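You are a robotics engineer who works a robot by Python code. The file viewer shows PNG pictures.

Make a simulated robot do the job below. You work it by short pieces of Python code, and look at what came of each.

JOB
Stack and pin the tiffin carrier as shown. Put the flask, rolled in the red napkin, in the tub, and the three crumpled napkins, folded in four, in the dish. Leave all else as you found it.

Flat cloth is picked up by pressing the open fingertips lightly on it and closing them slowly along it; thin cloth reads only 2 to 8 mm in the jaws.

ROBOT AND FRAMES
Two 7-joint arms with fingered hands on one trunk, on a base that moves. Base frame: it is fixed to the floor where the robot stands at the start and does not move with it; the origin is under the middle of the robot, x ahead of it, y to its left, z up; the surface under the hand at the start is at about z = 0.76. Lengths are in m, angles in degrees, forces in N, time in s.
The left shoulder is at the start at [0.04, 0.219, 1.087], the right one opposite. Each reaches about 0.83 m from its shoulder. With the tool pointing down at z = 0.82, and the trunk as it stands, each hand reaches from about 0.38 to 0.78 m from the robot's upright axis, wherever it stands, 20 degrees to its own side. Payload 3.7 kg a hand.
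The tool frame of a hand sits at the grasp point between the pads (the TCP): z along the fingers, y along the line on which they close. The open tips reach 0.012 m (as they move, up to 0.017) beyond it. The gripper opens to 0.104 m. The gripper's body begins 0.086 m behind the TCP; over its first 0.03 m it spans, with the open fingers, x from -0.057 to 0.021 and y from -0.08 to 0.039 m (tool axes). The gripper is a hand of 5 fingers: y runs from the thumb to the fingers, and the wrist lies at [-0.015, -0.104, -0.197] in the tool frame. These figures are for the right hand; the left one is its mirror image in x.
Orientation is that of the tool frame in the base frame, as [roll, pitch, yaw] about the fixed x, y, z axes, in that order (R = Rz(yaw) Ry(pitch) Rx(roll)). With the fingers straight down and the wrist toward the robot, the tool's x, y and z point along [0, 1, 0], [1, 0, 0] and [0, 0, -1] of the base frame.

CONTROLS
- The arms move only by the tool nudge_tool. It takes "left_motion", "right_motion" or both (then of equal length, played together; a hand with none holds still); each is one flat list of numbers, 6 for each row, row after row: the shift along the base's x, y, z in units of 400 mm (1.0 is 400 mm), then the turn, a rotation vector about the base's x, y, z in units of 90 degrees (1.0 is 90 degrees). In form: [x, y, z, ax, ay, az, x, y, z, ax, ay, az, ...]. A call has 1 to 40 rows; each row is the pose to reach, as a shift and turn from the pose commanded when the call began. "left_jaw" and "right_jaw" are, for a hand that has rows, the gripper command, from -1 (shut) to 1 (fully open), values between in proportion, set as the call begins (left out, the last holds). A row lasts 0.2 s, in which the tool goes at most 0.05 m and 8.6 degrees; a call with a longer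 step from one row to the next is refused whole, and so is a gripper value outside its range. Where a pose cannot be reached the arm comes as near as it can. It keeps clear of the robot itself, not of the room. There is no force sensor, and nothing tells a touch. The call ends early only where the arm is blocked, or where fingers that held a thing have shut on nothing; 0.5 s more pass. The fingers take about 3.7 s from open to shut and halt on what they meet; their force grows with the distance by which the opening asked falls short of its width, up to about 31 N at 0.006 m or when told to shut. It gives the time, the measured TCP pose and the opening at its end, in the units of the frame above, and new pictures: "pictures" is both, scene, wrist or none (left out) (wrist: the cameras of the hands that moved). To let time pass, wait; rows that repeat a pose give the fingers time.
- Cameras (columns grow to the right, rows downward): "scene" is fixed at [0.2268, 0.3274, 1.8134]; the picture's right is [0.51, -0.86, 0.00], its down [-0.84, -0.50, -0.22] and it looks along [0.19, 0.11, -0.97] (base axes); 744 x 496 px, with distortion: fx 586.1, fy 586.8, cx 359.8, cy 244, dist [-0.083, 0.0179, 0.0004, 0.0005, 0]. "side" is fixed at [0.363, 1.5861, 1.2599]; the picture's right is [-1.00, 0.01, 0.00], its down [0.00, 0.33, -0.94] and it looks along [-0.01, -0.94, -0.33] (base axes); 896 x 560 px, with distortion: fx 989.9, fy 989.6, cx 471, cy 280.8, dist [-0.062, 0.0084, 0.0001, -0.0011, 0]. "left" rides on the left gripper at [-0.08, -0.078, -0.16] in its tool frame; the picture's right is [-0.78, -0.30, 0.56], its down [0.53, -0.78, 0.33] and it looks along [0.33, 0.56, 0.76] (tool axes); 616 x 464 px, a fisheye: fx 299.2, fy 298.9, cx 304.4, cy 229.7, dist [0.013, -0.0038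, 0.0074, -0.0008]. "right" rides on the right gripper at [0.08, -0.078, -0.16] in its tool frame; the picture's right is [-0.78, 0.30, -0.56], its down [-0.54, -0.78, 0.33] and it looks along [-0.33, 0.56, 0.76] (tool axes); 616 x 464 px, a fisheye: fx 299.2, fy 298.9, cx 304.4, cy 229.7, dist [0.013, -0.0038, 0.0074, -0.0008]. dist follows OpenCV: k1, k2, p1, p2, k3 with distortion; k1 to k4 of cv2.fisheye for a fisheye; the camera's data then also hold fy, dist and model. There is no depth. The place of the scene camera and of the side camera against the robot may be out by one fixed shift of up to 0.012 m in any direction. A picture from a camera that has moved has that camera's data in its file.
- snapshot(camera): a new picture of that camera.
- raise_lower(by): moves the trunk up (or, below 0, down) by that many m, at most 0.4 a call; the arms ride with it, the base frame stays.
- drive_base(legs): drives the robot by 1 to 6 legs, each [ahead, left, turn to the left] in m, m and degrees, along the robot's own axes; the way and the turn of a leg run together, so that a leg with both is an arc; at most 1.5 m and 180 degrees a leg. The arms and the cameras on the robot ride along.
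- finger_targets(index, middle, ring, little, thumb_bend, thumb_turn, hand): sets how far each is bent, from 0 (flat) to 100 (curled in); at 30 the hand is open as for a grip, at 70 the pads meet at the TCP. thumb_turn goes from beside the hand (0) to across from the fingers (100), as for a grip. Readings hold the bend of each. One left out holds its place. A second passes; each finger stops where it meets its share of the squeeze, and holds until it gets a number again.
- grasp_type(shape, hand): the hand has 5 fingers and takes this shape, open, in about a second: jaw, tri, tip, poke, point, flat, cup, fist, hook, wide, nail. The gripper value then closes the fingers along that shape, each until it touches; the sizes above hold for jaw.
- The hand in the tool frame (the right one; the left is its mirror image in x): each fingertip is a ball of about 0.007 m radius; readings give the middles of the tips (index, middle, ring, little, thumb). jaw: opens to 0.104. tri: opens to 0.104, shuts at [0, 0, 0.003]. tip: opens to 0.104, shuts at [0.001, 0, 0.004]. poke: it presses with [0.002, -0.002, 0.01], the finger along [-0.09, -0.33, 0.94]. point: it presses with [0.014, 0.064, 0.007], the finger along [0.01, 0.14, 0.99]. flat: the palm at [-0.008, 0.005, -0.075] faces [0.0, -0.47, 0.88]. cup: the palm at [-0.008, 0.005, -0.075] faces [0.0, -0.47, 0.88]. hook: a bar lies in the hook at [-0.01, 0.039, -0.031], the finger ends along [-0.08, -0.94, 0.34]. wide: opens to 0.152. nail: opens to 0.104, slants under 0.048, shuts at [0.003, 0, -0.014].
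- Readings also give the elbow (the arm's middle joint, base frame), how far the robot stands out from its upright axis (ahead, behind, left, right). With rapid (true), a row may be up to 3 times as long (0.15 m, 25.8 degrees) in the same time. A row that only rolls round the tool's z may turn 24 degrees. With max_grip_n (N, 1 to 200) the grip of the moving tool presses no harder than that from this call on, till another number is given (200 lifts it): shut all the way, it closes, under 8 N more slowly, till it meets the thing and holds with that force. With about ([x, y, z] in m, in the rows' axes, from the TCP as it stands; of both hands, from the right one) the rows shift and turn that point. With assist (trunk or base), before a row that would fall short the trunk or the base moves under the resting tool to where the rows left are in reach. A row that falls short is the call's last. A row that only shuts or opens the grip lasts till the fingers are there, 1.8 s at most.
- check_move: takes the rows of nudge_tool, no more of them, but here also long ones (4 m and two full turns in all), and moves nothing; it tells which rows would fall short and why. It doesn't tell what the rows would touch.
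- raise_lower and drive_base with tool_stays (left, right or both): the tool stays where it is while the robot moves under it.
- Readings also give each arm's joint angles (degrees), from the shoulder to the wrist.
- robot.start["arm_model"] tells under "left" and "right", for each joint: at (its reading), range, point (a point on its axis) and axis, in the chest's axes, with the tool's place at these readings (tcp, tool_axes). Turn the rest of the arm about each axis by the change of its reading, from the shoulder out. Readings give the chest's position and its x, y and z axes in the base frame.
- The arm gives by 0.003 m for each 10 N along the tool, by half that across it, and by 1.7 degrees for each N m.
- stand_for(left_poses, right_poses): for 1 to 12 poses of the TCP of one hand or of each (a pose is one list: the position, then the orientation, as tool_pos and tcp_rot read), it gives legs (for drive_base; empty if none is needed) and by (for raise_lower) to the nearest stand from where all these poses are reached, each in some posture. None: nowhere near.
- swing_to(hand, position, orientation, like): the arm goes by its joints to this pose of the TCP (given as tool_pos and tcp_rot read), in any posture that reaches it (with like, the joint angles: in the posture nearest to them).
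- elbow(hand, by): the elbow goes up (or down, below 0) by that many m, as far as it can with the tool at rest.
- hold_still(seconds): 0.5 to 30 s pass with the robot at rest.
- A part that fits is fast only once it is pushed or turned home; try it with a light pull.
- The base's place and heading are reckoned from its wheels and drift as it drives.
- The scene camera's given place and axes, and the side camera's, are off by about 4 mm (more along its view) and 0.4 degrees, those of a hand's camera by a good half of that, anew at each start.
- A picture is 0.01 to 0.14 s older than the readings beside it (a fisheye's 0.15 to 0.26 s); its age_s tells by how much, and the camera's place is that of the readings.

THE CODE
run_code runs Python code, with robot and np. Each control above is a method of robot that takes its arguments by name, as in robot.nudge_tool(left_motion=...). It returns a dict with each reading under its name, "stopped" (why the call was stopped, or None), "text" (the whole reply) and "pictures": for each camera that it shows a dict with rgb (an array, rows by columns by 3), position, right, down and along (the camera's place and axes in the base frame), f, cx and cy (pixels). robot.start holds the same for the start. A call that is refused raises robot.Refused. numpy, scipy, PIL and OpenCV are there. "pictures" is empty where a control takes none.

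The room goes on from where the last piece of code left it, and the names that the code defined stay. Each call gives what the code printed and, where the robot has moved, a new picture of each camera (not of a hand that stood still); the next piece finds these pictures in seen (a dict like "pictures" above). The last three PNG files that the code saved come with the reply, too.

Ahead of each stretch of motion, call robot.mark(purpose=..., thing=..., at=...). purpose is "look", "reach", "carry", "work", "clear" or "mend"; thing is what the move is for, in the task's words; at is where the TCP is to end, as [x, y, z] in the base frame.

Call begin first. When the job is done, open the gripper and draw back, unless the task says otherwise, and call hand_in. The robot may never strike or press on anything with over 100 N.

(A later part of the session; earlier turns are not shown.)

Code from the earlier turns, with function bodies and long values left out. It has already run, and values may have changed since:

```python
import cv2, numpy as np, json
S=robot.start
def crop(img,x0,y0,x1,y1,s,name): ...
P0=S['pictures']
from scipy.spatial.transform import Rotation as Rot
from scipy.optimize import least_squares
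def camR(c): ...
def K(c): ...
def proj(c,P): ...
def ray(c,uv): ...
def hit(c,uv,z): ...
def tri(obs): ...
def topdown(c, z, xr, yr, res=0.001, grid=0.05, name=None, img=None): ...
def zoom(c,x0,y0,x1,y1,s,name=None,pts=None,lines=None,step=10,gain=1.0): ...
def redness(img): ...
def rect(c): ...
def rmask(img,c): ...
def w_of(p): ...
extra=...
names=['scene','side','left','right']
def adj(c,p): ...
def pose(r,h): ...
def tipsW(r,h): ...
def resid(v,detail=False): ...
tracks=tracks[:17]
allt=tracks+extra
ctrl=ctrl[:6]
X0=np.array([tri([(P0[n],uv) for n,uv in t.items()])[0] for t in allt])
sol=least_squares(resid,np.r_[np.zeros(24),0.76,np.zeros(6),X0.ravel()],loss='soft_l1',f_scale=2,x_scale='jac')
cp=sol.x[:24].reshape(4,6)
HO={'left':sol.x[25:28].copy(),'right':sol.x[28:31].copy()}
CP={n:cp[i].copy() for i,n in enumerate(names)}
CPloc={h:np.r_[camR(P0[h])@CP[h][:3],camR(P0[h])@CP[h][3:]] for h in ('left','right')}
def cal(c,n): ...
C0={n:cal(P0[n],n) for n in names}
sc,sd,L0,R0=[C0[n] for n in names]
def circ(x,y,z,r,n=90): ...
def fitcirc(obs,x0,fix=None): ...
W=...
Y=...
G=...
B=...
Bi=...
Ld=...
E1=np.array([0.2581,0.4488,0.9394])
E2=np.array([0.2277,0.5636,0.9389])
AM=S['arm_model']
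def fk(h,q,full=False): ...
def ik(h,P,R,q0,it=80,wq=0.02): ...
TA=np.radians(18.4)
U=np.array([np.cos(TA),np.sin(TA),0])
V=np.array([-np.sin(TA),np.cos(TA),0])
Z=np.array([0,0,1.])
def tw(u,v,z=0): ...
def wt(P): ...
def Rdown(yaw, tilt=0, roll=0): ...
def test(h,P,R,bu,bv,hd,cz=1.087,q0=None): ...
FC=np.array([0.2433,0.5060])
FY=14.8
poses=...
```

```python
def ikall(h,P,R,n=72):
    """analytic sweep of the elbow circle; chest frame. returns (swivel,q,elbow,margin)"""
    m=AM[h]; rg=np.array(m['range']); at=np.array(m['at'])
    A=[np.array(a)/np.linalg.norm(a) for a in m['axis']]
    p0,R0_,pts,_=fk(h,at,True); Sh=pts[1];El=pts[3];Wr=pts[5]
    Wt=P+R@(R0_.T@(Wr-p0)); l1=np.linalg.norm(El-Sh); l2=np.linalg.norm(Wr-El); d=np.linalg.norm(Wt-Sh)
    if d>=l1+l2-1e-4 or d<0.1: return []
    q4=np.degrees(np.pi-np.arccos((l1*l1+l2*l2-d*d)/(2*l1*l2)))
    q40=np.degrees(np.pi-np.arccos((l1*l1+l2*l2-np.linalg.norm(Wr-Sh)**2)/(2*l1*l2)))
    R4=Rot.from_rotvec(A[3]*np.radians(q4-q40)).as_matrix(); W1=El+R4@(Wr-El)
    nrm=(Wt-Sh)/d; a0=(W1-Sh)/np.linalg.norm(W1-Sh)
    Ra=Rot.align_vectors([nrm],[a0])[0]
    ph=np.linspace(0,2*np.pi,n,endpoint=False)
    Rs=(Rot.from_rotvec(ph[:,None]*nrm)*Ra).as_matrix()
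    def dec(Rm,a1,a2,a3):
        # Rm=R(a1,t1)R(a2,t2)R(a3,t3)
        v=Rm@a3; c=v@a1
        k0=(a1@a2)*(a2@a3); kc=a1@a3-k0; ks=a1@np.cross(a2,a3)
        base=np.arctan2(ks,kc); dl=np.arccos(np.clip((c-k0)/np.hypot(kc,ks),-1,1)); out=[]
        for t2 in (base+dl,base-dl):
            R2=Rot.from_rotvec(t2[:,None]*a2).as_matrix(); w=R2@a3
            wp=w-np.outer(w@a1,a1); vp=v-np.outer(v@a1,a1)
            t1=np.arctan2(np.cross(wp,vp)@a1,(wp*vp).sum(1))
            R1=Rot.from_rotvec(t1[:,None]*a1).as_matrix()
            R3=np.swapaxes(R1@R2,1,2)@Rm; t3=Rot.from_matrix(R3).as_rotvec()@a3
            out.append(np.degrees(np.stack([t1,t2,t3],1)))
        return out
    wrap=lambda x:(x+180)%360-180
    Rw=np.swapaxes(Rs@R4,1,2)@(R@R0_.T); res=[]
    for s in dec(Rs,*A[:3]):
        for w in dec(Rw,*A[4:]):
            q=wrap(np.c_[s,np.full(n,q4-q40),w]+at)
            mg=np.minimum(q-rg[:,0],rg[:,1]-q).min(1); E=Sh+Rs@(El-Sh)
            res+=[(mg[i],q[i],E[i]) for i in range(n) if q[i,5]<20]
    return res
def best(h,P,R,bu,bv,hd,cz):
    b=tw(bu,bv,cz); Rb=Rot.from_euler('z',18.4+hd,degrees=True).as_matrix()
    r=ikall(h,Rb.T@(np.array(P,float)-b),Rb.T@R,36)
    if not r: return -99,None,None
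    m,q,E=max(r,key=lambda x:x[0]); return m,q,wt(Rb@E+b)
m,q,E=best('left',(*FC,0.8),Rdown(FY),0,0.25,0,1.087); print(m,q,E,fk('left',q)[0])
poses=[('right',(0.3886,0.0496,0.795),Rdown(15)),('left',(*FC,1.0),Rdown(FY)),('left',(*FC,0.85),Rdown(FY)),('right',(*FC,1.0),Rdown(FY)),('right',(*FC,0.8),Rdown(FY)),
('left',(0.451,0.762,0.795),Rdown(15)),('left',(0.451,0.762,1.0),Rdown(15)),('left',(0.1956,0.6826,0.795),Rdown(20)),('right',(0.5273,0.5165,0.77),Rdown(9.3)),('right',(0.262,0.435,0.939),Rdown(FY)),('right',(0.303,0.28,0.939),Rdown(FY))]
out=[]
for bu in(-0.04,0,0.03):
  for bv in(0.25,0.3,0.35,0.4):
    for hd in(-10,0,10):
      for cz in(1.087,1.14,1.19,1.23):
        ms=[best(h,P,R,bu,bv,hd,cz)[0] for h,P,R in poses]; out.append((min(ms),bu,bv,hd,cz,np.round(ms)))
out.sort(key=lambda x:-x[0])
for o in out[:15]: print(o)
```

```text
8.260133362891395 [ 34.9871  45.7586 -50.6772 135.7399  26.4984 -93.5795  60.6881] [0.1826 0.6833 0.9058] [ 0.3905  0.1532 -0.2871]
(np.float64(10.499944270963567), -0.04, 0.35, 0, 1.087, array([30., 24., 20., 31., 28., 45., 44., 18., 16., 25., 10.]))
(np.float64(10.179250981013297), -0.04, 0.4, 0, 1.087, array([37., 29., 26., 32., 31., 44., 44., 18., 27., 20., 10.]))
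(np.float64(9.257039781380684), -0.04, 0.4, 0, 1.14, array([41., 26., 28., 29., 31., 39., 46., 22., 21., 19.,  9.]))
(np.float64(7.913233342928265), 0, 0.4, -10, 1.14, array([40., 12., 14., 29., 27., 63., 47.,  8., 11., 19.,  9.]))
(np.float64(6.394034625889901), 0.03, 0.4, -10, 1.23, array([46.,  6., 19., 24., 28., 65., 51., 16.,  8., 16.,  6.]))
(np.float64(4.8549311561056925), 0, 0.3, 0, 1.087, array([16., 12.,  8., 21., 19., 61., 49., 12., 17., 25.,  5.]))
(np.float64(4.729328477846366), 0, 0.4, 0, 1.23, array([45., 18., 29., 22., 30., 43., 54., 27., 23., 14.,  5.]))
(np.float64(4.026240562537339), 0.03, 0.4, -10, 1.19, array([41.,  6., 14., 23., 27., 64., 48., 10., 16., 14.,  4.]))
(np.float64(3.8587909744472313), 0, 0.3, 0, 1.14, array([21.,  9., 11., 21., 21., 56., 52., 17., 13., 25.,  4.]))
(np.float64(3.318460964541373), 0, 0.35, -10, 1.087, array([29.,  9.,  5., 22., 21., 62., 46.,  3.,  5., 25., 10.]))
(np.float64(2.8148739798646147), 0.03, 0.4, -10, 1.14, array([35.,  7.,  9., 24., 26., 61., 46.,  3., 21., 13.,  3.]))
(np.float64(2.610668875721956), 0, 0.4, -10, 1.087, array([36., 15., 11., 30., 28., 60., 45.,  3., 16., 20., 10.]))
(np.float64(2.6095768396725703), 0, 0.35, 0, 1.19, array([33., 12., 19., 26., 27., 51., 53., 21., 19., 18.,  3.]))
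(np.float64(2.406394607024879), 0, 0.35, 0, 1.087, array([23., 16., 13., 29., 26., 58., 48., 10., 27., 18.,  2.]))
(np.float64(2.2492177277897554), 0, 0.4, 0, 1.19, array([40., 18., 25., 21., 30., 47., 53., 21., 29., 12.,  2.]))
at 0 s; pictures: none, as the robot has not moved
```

```python
LAST={'r':S}; CMD={}
def sync(r,hands=('left','right')):
    for h in hands: CMD[h]=pose(r,h)
def show(r):
    LAST['r']=r
    print('t=%.1f stopped=%s base=%s chest z=%.3f'%(r['time_s'],r['stopped'],r['robot x, y, heading'],r['chest position'][2]))
    for h in('left','right'):
        print(' ',h,r[h+'_tool_pos'],r[h+'_tcp_rot'],'w=%.4f'%r[h+'_grip_width'],r[h+'_shape'],'q',np.round(r[h+'_joint angles']).astype(int).tolist(),'elbow(uvz)',np.round(wt(r[h+'_elbow']),2))
def drive_to(u,v,hd=0,**kw):
    x,y,h=LAST['r']['robot x, y, heading']; d=tw(u,v)[:2]-[x,y]; th=18.4+hd-h
    a=np.radians(h+th/2); Rm=np.array([[np.cos(a),np.sin(a)],[-np.sin(a),np.cos(a)]])
    leg=Rm@d/np.sinc(np.radians(th/2)/np.pi)
    r=robot.drive_base(legs=[[float(leg[0]),float(leg[1]),float(th)]],**kw); sync(r); show(r); return r
robot.mark(purpose='reach',thing='tiffin carrier',at=[0.3886,0.0496,0.80])
r=drive_to(-0.04,0.37)
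print(r['text'])
print(wt([*r['robot x, y, heading'][:2],0]))
```

```text
t=3.1 stopped=None base=[-0.1551, 0.3398, 18.3] chest z=1.087
  left [0.0246, 0.8738, 1.0331] [-180.0, 0.3, 107.9] w=0.1037 jaw q [-16, 76, 60, 120, 86, -99, 18] elbow(uvz) [-0.01  0.9   1.03]
  right [0.3345, 0.552, 1.0126] [-180.0, 0.3, 107.8] w=0.1037 jaw q [75, -5, -45, 86, 25, -115, 52] elbow(uvz) [0.31 0.19 1.02]
time_s: 3.1
left_tool_pos: [0.0246, 0.8738, 1.0331]
left_tcp_rot: [-180.0, 0.3, 107.9]
left_grip_width: 0.1037
left_shape: jaw
left_bend: [30.0, 30.0, 30.0, 30.0, 30.0, 97.0]
left_fingertips: [[-0.0058, 0.0586, 0.0032], [0.0105, 0.0582, 0.004], [0.0269, 0.0602, 0.0004], [0.0432, 0.0574, -0.0195], [0.0, -0.0591, 0.0022]]
left_joint angles: [-16.5, 76.3, 59.7, 119.6, 85.9, -98.6, 17.5]
left_elbow: [-0.2911, 0.856, 1.0281]
right_tool_pos: [0.3345, 0.552, 1.0126]
right_tcp_rot: [-180.0, 0.3, 107.8]
right_grip_width: 0.1037
right_shape: jaw
right_bend: [30.0, 30.0, 30.0, 30.0, 30.0, 97.0]
right_fingertips: [[0.0057, 0.0576, 0.0036], [-0.0105, 0.0582, 0.0038], [-0.0277, 0.0592, 0.0009], [-0.0428, 0.0569, -0.0198], [0.0002, -0.0591, 0.0023]]
right_joint angles: [74.9, -4.7, -45.0, 85.8, 24.9, -115.2, 51.6]
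right_elbow: [0.232, 0.281, 1.0189]
trunk travel left (down, up): [-0.325, 0.147]
robot x, y, heading: [-0.1551, 0.3398, 18.3]
stands out: [0.6, 0.39, 0.6, 0.28]
chest position: [-0.1546, 0.3447, 1.0869]
chest axes: [[0.9492, 0.3147, -0.001], [-0.3147, 0.9492, -0.003], [0.0, 0.0032, 1.0]]
[-0.0399  0.3714  0.    ]
at 3 s; pictures: scene, right, left, side
```

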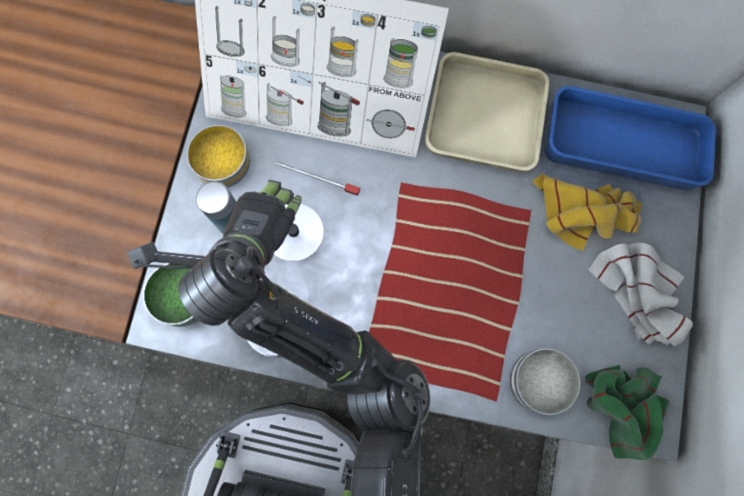

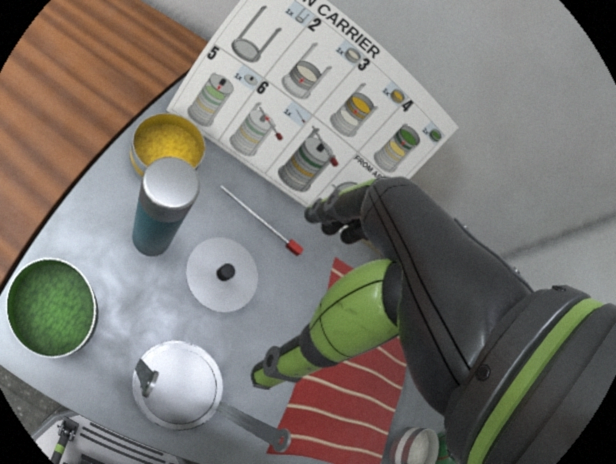

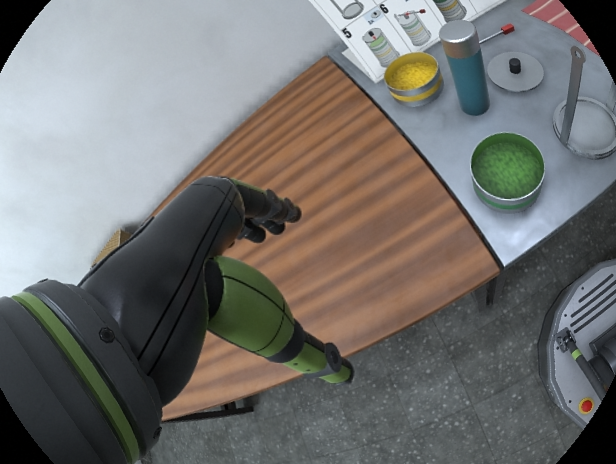

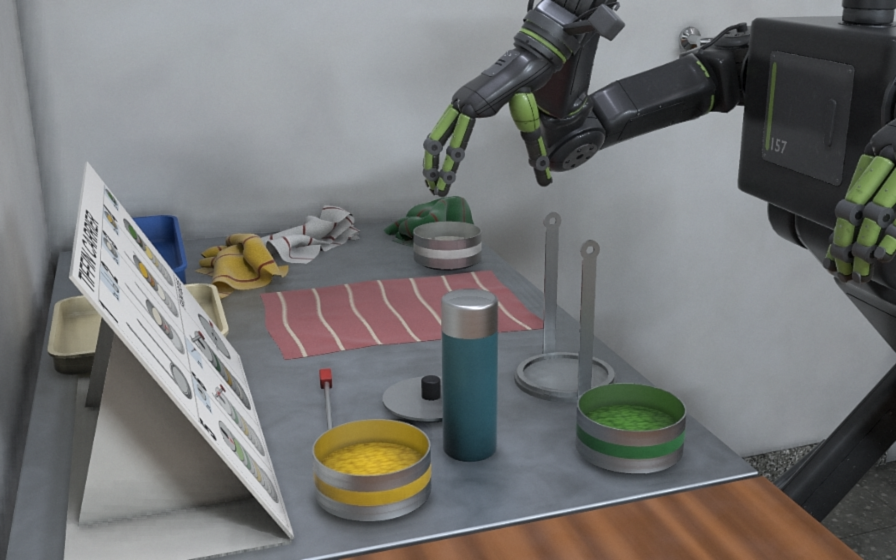

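```python
P1=dict(seen)
R1=cal(P1['right'],'right'); L1=cal(P1['left'],'left')
mod=[circ(*v[0]) for v in (W,Y,G,B,Ld)]+[circ(0.4017,0.5688,0.79,0.0095,20),circ(0.3584,0.6752,0.926,0.027,40)]
def eye(E,r=0.0044,n=24):
    a=np.linspace(0,2*np.pi,n,endpoint=False); d=np.array([np.cos(np.radians(14.8)),np.sin(np.radians(14.8)),0])
    return E+r*(np.outer(np.cos(a),d)+np.outer(np.sin(a),Z))
mod+=[eye(E1,0.0105),eye(E2,0.0105)]
zoom(R1,0,100,320,464,3.6,'a.png',lines=[proj(R1,m) for m in mod])
zoom(L1,370,0,616,230,5,'b.png',lines=[proj(L1,m) for m in mod])
zoom(P1['scene'],520,160,720,470,4,'c.png',gain=1.3);
```

```text
at 3 s; pictures: a.png, b.png, c.png
```

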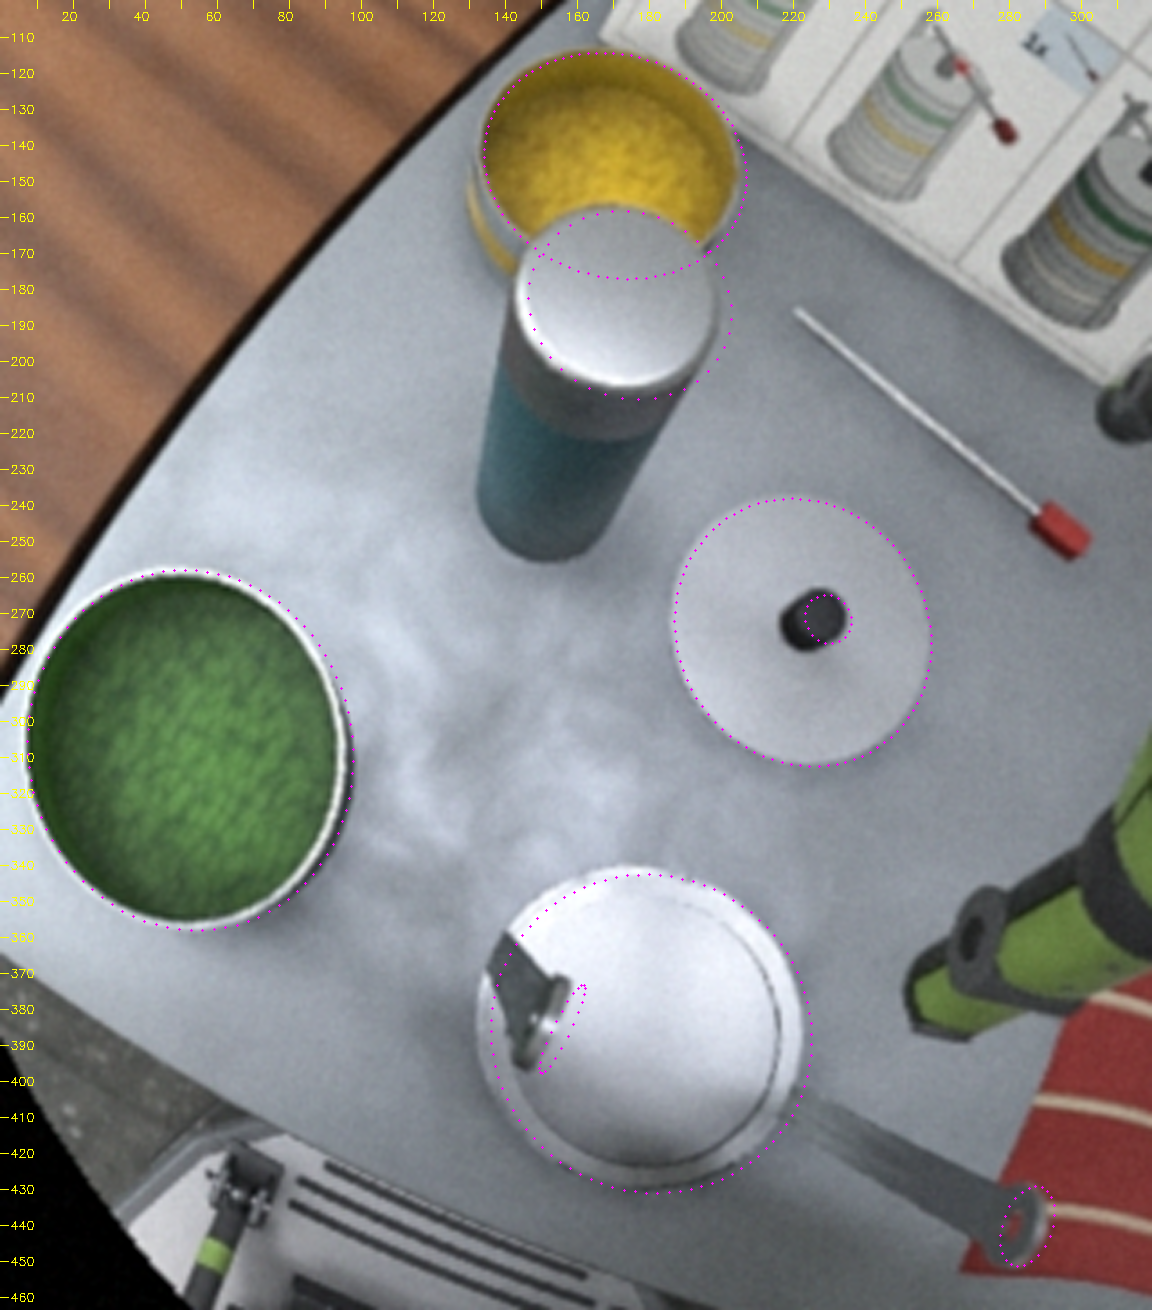

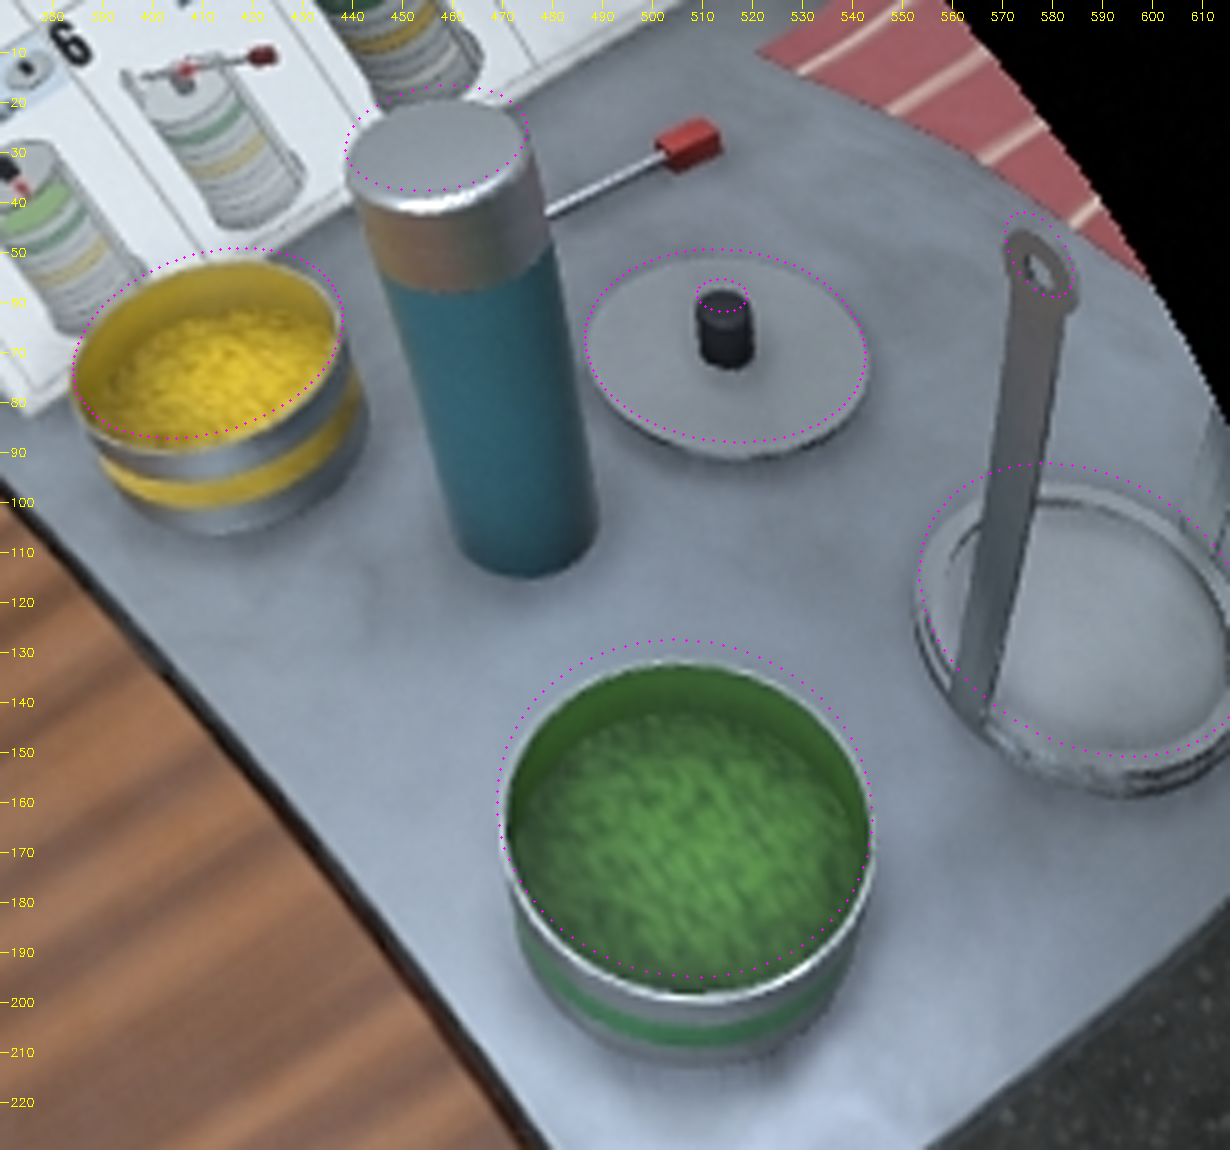

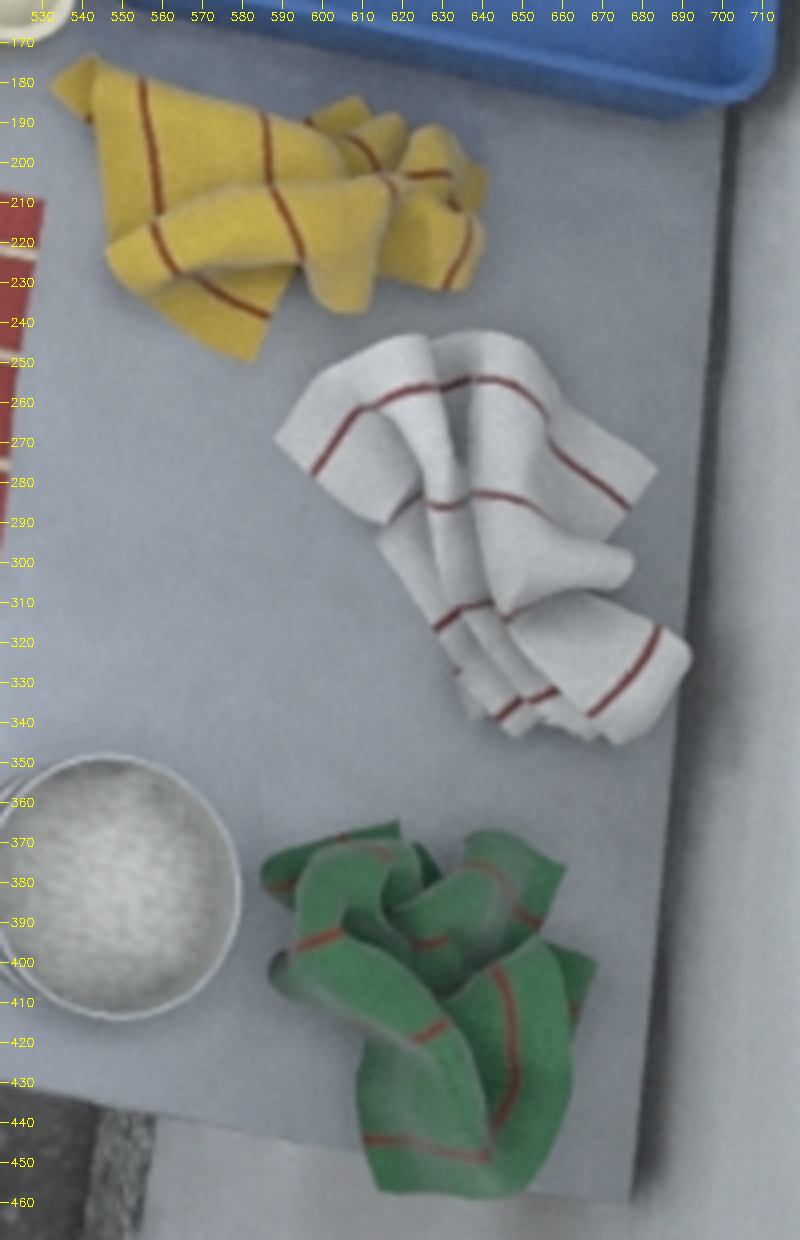

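```python
KN=np.array([0.4017,0.5688,0.7897]); FT=np.array([0.3584,0.6752,0.926]); PH=np.array([0.5275,0.5163,0.7724]); PT=np.array([0.5017,0.6739,0.762])
NC0=np.array([0.5881,0.4434,0.7598]); NC8=np.array([0.2425,0.3399,0.7598])
def fitoff(c,pairs,rot=True):
    def f(v):
        cc=adj(c,v); return np.r_[np.concatenate([(proj(cc,P)-np.array(uv))/0.6 for P,uv in pairs]),v[3:]/np.radians(0.3 if rot else 0.01)]
    s=least_squares(f,np.zeros(6),x_scale=0.001); print('off mm',np.round(s.x[:3]*1000,1),'rot deg',np.round(np.degrees(s.x[3:]),2),'res',np.round(s.fun[:-3]*0.6,1)); return s.x
oR=fitoff(R1,[(KN,(228.5,269.8)),(FT,(171.0,181.8)),(E2,(149.8,384.3)),(E1,(282.5,440.3)),(PT,(220.5,186)),(NC8,(266.3,453)),(PH,(295,246.5))])
oL=fitoff(L1,[(KN,(514,61)),(FT,(457,29.5)),(E2,(577.5,54)),(NC0,(520.7,10.6)),(PH,(506.5,26.7)),(np.array(G[0][:3]),(507.3,162.5)),(np.array(Y[0][:3]),(410.7,70.0))])

def slerp(R0_,R1_,t): return Rot.from_rotvec(t*Rot.from_matrix(R1_@R0_.T).as_rotvec()).as_matrix()@R0_
def path(start,wps,vmax=0.04,wmax=7.5,rad=0.04,vend=0.008,acc=0.014):
    """start=(P,R); wps=[(P,R or None[,vmax of the leg[,corner radius]])]; gives one pose per 0.2 s row, corners rounded"""
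    Ps=[np.array(start[0],float)]; Rs=[start[1]]; vs=[]; rads=[0]
    for w in wps:
        Ps.append(np.array(w[0],float)); Rs.append(Rs[-1] if w[1] is None else w[1]); vs.append(w[2] if len(w)>2 and w[2] else vmax); rads.append(w[3] if len(w)>3 else rad)
    n=len(wps); ang=[np.degrees(np.linalg.norm(Rot.from_matrix(Rs[i+1]@Rs[i].T).as_rotvec())) for i in range(n)]
    Ls=[max(np.linalg.norm(Ps[i+1]-Ps[i]),ang[i]*0.001,1e-6) for i in range(n)]; cs=np.r_[0,np.cumsum(Ls)]
    ss=np.linspace(0,cs[-1],max(3,int(cs[-1]/0.0005)))
    lin=lambda s:np.array([np.interp(s,cs,[p[k] for p in Ps]) for k in range(3)]).T
    PP=lin(ss)
    for i in range(1,n):
        r=min(rads[i],Ls[i-1]/2,Ls[i]/2)
        if r<1e-4: continue
        m=(ss>cs[i]-r)&(ss<cs[i]+r); t=((ss[m]-cs[i]+r)/(2*r))[:,None]
        PP[m]=(1-t)**2*lin(cs[i]-r)+2*t*(1-t)*Ps[i]+t*t*lin(cs[i]+r)
    seg=np.clip(np.searchsorted(cs,ss,'right')-1,0,n-1)
    v=np.array([min(vs[i],wmax*Ls[i]/max(ang[i],1e-6)) for i in range(n)])[seg]; ds=ss[1]-ss[0]
    v[0]=min(v[0],0.012); v[-1]=min(v[-1],vend)
    for i in range(1,len(v)): v[i]=min(v[i],np.sqrt(v[i-1]**2+2*acc*ds))
    for i in range(len(v)-2,-1,-1): v[i]=min(v[i],np.sqrt(v[i+1]**2+2*acc*ds))
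    tt=np.r_[0,np.cumsum(ds/(0.5*(v[1:]+v[:-1])))]; N=max(1,int(np.ceil(tt[-1])))
    out=[]
    for k in range(1,N+1):
        s=np.interp(tt[-1]*k/N,tt,ss); P=np.array([np.interp(s,ss,PP[:,j]) for j in range(3)]); i=min(n-1,np.searchsorted(cs,s,'right')-1)
        out.append((P,slerp(Rs[i],Rs[i+1],min(1,(s-cs[i])/Ls[i]))))
    return out
def rows(start,ps):
    o=[]
    for P,R in ps: o+=list((P-start[0])/0.4)+list(np.degrees(Rot.from_matrix(R@start[1].T).as_rotvec())/90)
    return [float(x) for x in o]
def resample(start,ps,N):
    full=[start]+ps; n=len(ps); out=[]
    for k in range(1,N+1):
        s=n*k/N; i=min(n-1,int(s)); t=s-i
        out.append((full[i][0]*(1-t)+full[i+1][0]*t,slerp(full[i][1],full[i+1][1],t)))
    return out
def play(pl,jaw=None,pics='none',stretch=True,quiet=False,**kw):
    """pl={hand:[poses]}; jaw={hand:value}"""
    N=max(len(p) for p in pl.values()); pl=dict(pl)
    for h in pl:
        if len(pl[h])<N: pl[h]=resample(CMD[h],pl[h],N) if stretch else pl[h]+[pl[h][-1]]*(N-len(pl[h]))
    for a in range(0,N,40):
        args=dict(kw)
        for h in pl:
            args[h+'_motion']=rows(CMD[h],pl[h][a:a+40])
            if jaw and jaw.get(h) is not None and a==0: args[h+'_jaw']=float(jaw[h])
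        if pics!='none' and a+40>=N: args['pictures']=pics
        r=robot.nudge_tool(**args); LAST['r']=r
        for h in pl: CMD[h]=pl[h][a:a+40][-1]
        err={h:np.linalg.norm(pose(r,h)[0]-CMD[h][0]) for h in pl}
        if r['stopped'] or max(err.values())>0.012:
            print('!!',r['stopped'],err); print(r['text'].split('time_s')[0]); sync(r,pl.keys()); show(r); raise RuntimeError('stopped')
    if not quiet: show(r)
    return r
def go(h,wps,jaw=None,pics='none',pk={},**kw):
    return play({h:path(CMD[h],wps,**pk)},jaw={h:jaw},pics=pics,**kw)
def check(h,wps,start=None,**pk):
    st=start or CMD[h]; ps=path(st,wps,**pk)
    if len(ps)>40: ps=resample(st,ps,40)
    r=robot.check_move(**{h+'_motion':rows(CMD[h],ps)}); print(h,len(ps),'rows:',r['text'][:600]); return r
def mark(p,t,at): robot.mark(purpose=p,thing=t,at=[round(float(x),4) for x in at])
WC=np.array([0.3886,0.0496,0]); 
r=check('right',[(WC+[0,0,0.93],Rdown(10)),(WC+[0,0,0.795],None),(WC+[0,0,0.9],None),((0.28,0.33,1.0),Rdown(FY)),((*FC,1.0),Rdown(FY)),((*FC,0.8),Rdown(FY))])
print(r.keys())
```

```text
off mm [ 3.2 -4.4 -0.5] rot deg [ 0.28  0.27 -0.16] res [-0.7  0.5  0.1 -0.5  0.9  0.  -0.6 -0.1 -0.4 -0.4 -0.1  0.5  0.6  0. ]
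off mm [3.6 0.8 3.1] rot deg [ 0.03 -0.04 -0.38] res [-0.1  0.1  0.   0.4  0.3 -0.1  0.2 -0.2  0.3  0.1 -0.5 -0.2 -0.1 -0.2]
right 38 rows: every row is in reach
right fingertips at the last pose, as now bent (base frame): [[0.298, 0.525, 0.798], [0.303, 0.509, 0.797], [0.307, 0.492, 0.801], [0.309, 0.477, 0.82], [0.186, 0.489, 0.799]]
dict_keys(['stopped', 'text', 'every row is in reach', 'right fingertips at the last pose, as now bent (base frame)', 'pictures'])
at 3 s; pictures: scene, side
```

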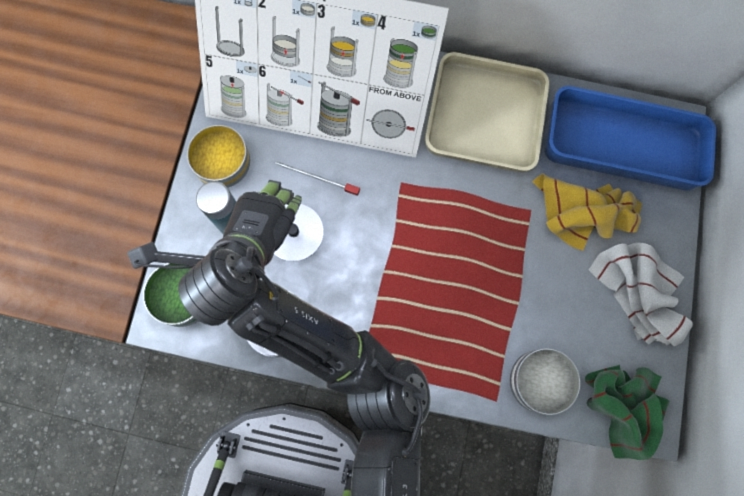

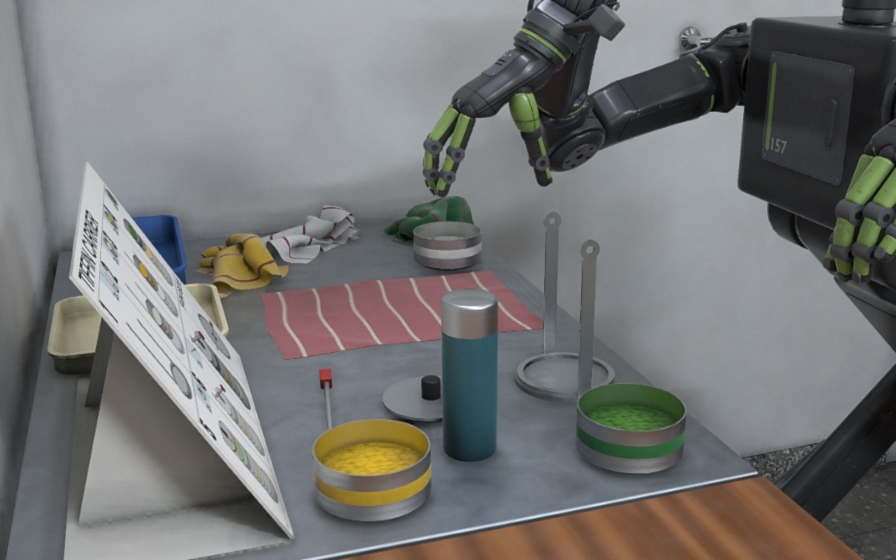

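```python
Rw=Rdown(10); Pw=WC+Rw[:,0]*0.010+[0,0,0.795]
mark('reach','white tin',Pw)
r=robot.grasp_type(shape='wide',hand='right'); LAST['r']=r
print(r['right_fingertips'],r['right_grip_width'],r['right_bend'])
r=go('right',[((0.37,0.30,1.01),Rdown(14)),(Pw+[0,0,0.16],Rw),(Pw+[0,0,0.065],Rw)],jaw=0.8,pk=dict(rad=0.08))
print(r['right_fingertips'],r['right_bend'])
```

```text
[[0.0068, 0.0812, -0.0144], [-0.0111, 0.0803, -0.0123], [-0.0282, 0.0805, -0.0142], [-0.0453, 0.0743, -0.0345], [-0.0004, -0.0826, -0.0131]] 0.1512 [15.0, 17.0, 16.0, 4.0, 0.0, 100.0]
t=7.9 stopped=None base=[-0.1551, 0.3398, 18.3] chest z=1.089
  left [0.0241, 0.8717, 1.0343] [179.9, 0.2, 107.9] w=0.1037 jaw q [-17, 76, 60, 120, 86, -98, 17] elbow(uvz) [-0.01  0.9   1.03]
  right [0.3867, 0.0577, 0.8603] [179.8, -0.1, 100.2] w=0.1387 wide q [56, 93, -63, 116, 65, -52, 41] elbow(uvz) [ 0.01 -0.16  1.1 ]
[[0.006, 0.0747, -0.008], [-0.0115, 0.075, -0.0075], [-0.0284, 0.076, -0.0112], [-0.0441, 0.0724, -0.0315], [0.0006, -0.0763, -0.0095]] [21.0, 21.0, 19.0, 9.0, 0.0, 100.0]
at 8 s; pictures: scene, right, side
```

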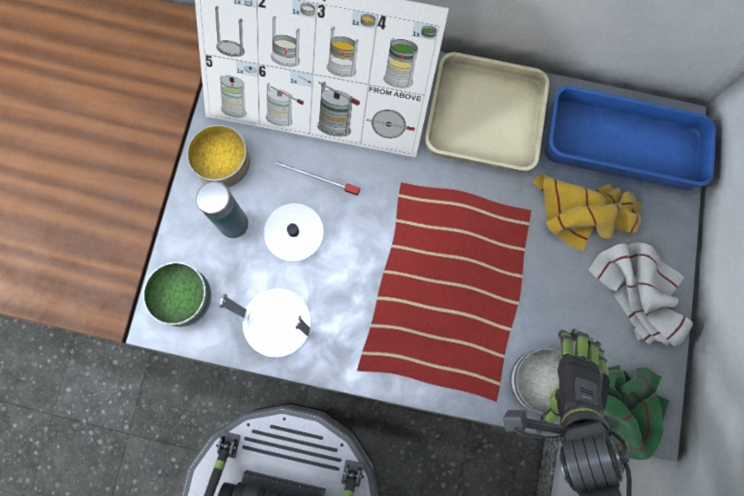

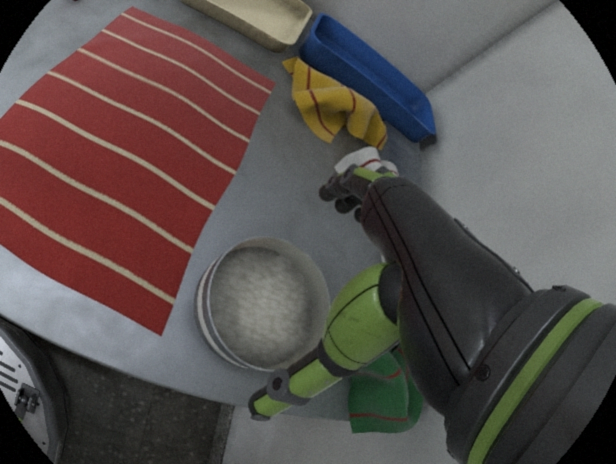

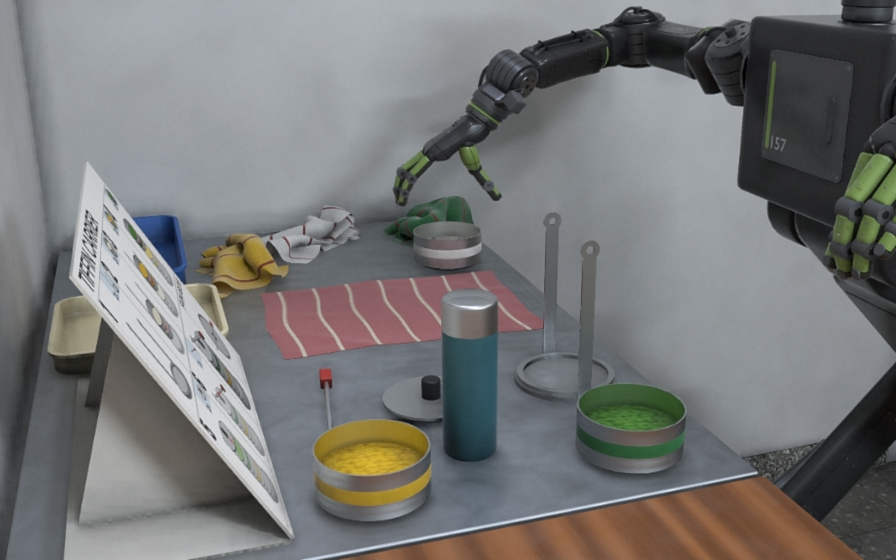

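```python
def rimfit(c,v0,free=(0,1),band=4,mode='edge',tilt=False,n=120,excl=None,name=None,it=4):
    """snap a circle model to the bright rim line / edges in the picture"""
    g=cv2.GaussianBlur(c['rgb'].astype(np.float32),(0,0),0.6); v=np.array(v0,float)
    for k in range(it):
        q=proj(c,circ(*v,n=n)); t=np.roll(q,-1,0)-np.roll(q,1,0); nr=np.c_[t[:,1],-t[:,0]]; nr/=np.linalg.norm(nr,axis=1,keepdims=True)
        if ((q-q.mean(0))*nr).sum()<0: nr=-nr
        ss=np.arange(-band,band+.01,0.25); M=(q[:,None,:]+ss[None,:,None]*nr[:,None,:]).astype(np.float32)
        pr=cv2.remap(g,M[...,0],M[...,1],cv2.INTER_LINEAR)
        if mode=='ridge':
            I=pr.mean(-1); sc_=np.zeros_like(I); sc_[:,6:-6]=I[:,6:-6]-np.maximum(I[:,:-12],I[:,12:])
        else: sc_=np.linalg.norm(np.gradient(pr,axis=1),axis=-1)
        j=sc_.argmax(1); ok=(sc_.max(1)>(3 if mode=='ridge' else 1))&(j>1)&(j<len(ss)-2); pts=q+ss[j][:,None]*nr
        def f(x):
            w=v.copy(); w[list(free)]=x; return (((proj(c,circ(*w,n=n))-pts)*nr).sum(1))[ok]
        s=least_squares(f,v[list(free)],loss='cauchy',f_scale=0.5,x_scale=0.001); v[list(free)]=s.x
    print('rim',v,'n',ok.sum(),'inl',(np.abs(s.fun)<0.7).sum())
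    if name:
        q=proj(c,circ(*v)); a=q.min(0)-25; b=q.max(0)+25; zoom(c,a[0],a[1],b[0],b[1],int(1000/(b-a).max()),name,lines=[q],gain=1.3)
    return v
Rc=cal(seen['right'],'right')
v=rimfit(Rc,(0.3886,0.0496,0.811,0.0545),mode='ridge',band=7,name='a.png')
v=rimfit(Rc,v,free=(0,1,2),mode='ridge',band=4)
zoom(seen['side'],370,80,540,280,6,'b.png',gain=1.4,pts=proj(sd,tipsW(LAST['r'],'right')));
```

```text
rim [0.3877 0.0494 0.811  0.0545] n 69 inl 61
rim [0.3878 0.0494 0.8106 0.0545] n 65 inl 61
at 8 s; pictures: a.png, b.png
```

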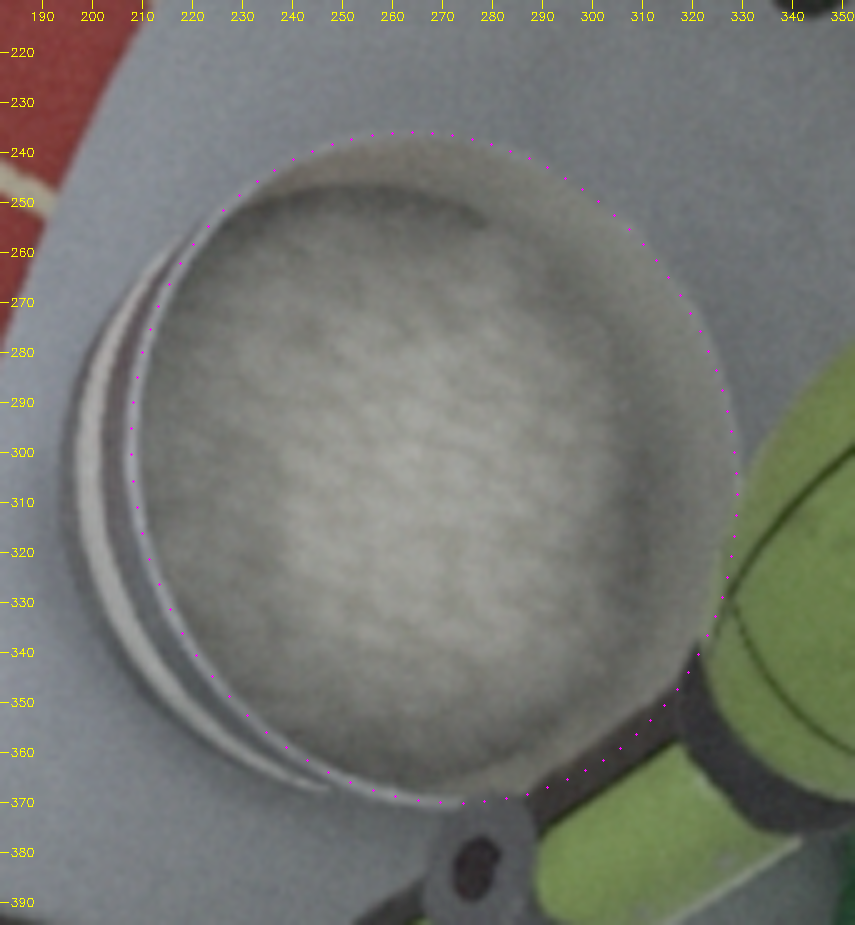

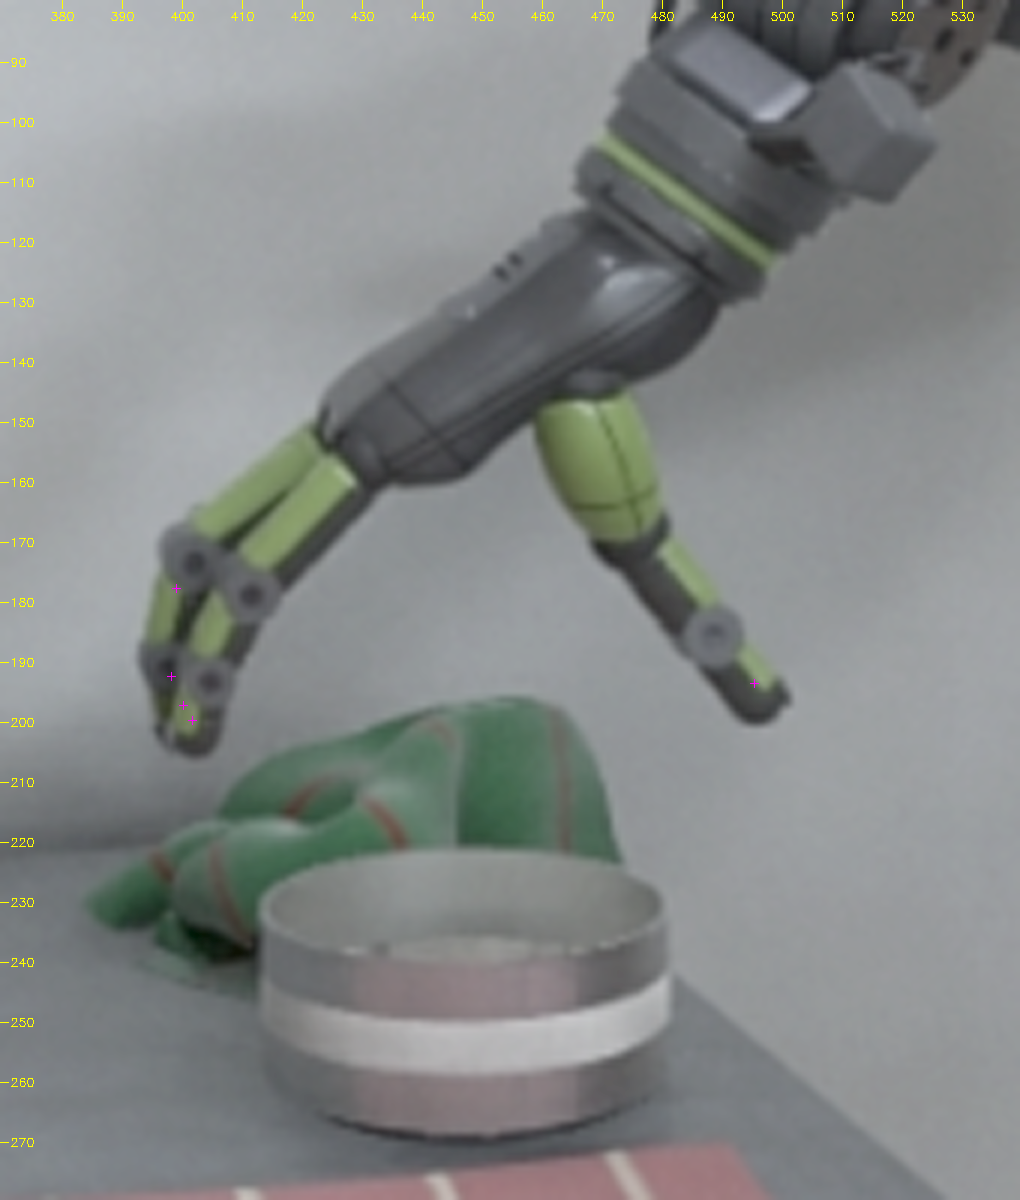

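```python
Rw=Rdown(10,4); yh=Rdown(10)[:,1]
WCr=np.array([0.3878,0.0494,0])
Pw=WCr+Rw[:,0]*0.010-0.004*yh+[0,0,0.792]
r=go('right',[(Pw+[0,0,0.035],Rw),(Pw,Rw,0.02)],quiet=True)
r=play({'right':[CMD['right']]*5},jaw={'right':0.2},max_grip_n=14)
print(r['right_fingertips'],r['right_bend'])
```

```text
t=11.4 stopped=None base=[-0.1551, 0.3398, 18.3] chest z=1.089
  left [0.0236, 0.8719, 1.0342] [179.9, 0.2, 107.9] w=0.1037 jaw q [-17, 76, 60, 120, 86, -98, 17] elbow(uvz) [-0.01  0.9   1.03]
  right [0.382, 0.0565, 0.7949] [175.8, -0.4, 100.0] w=0.1106 wide q [48, 93, -71, 116, 46, -38, 56] elbow(uvz) [ 0.01 -0.16  1.09]
[[0.0062, 0.0596, 0.002], [-0.0101, 0.0575, 0.0033], [-0.0281, 0.0572, 0.0014], [-0.0425, 0.0547, -0.0184], [0.0001, -0.0616, -0.0006]] [31.0, 31.0, 32.0, 34.0, 38.0, 97.0]
at 11 s; pictures: scene, right, side
```

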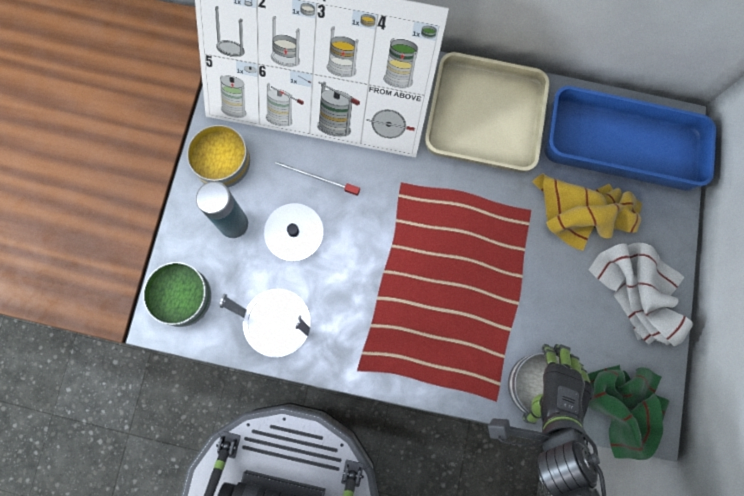

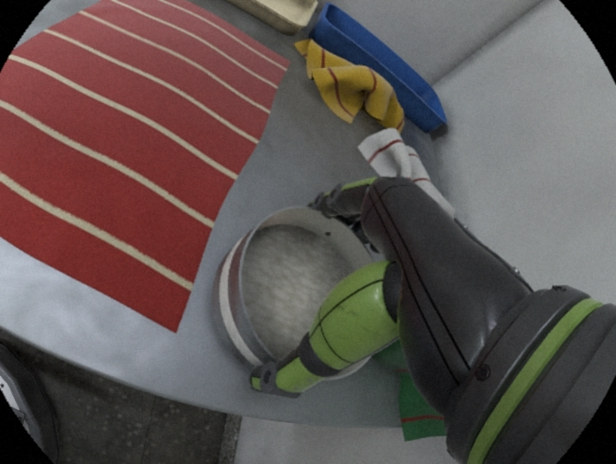

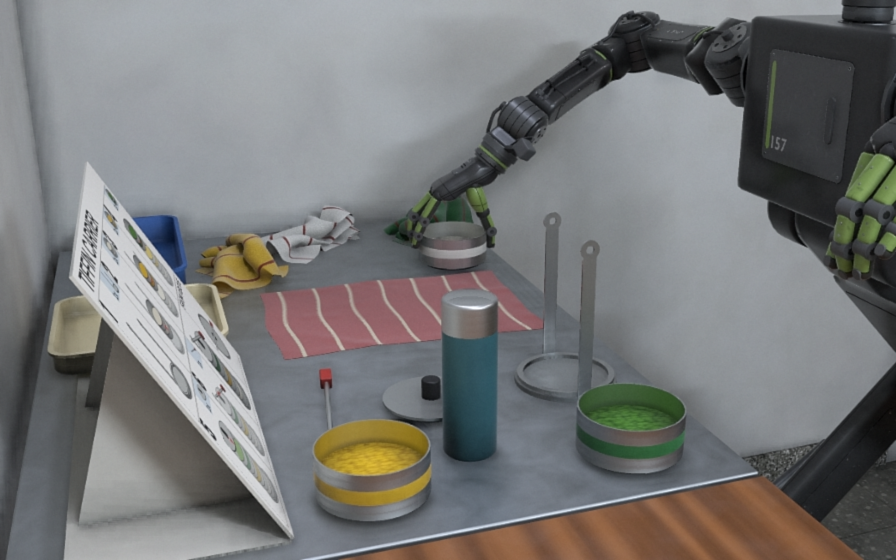

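```python
Rc=cal(seen['right'],'right')
v=rimfit(Rc,(0.381,0.049,0.811,0.0545),mode='ridge',band=7,name='a.png')
p,R=pose(LAST['r'],'right'); print('rim in tool',R.T@(v[:3]-p))
zoom(seen['side'],390,150,520,280,8,'b.png',gain=1.4,pts=proj(sd,tipsW(LAST['r'],'right')));
```

```text
rim [0.3797 0.0489 0.811  0.0545] n 70 inl 41
rim in tool [-0.007  -0.0024 -0.0164]
at 11 s; pictures: a.png, b.png
```

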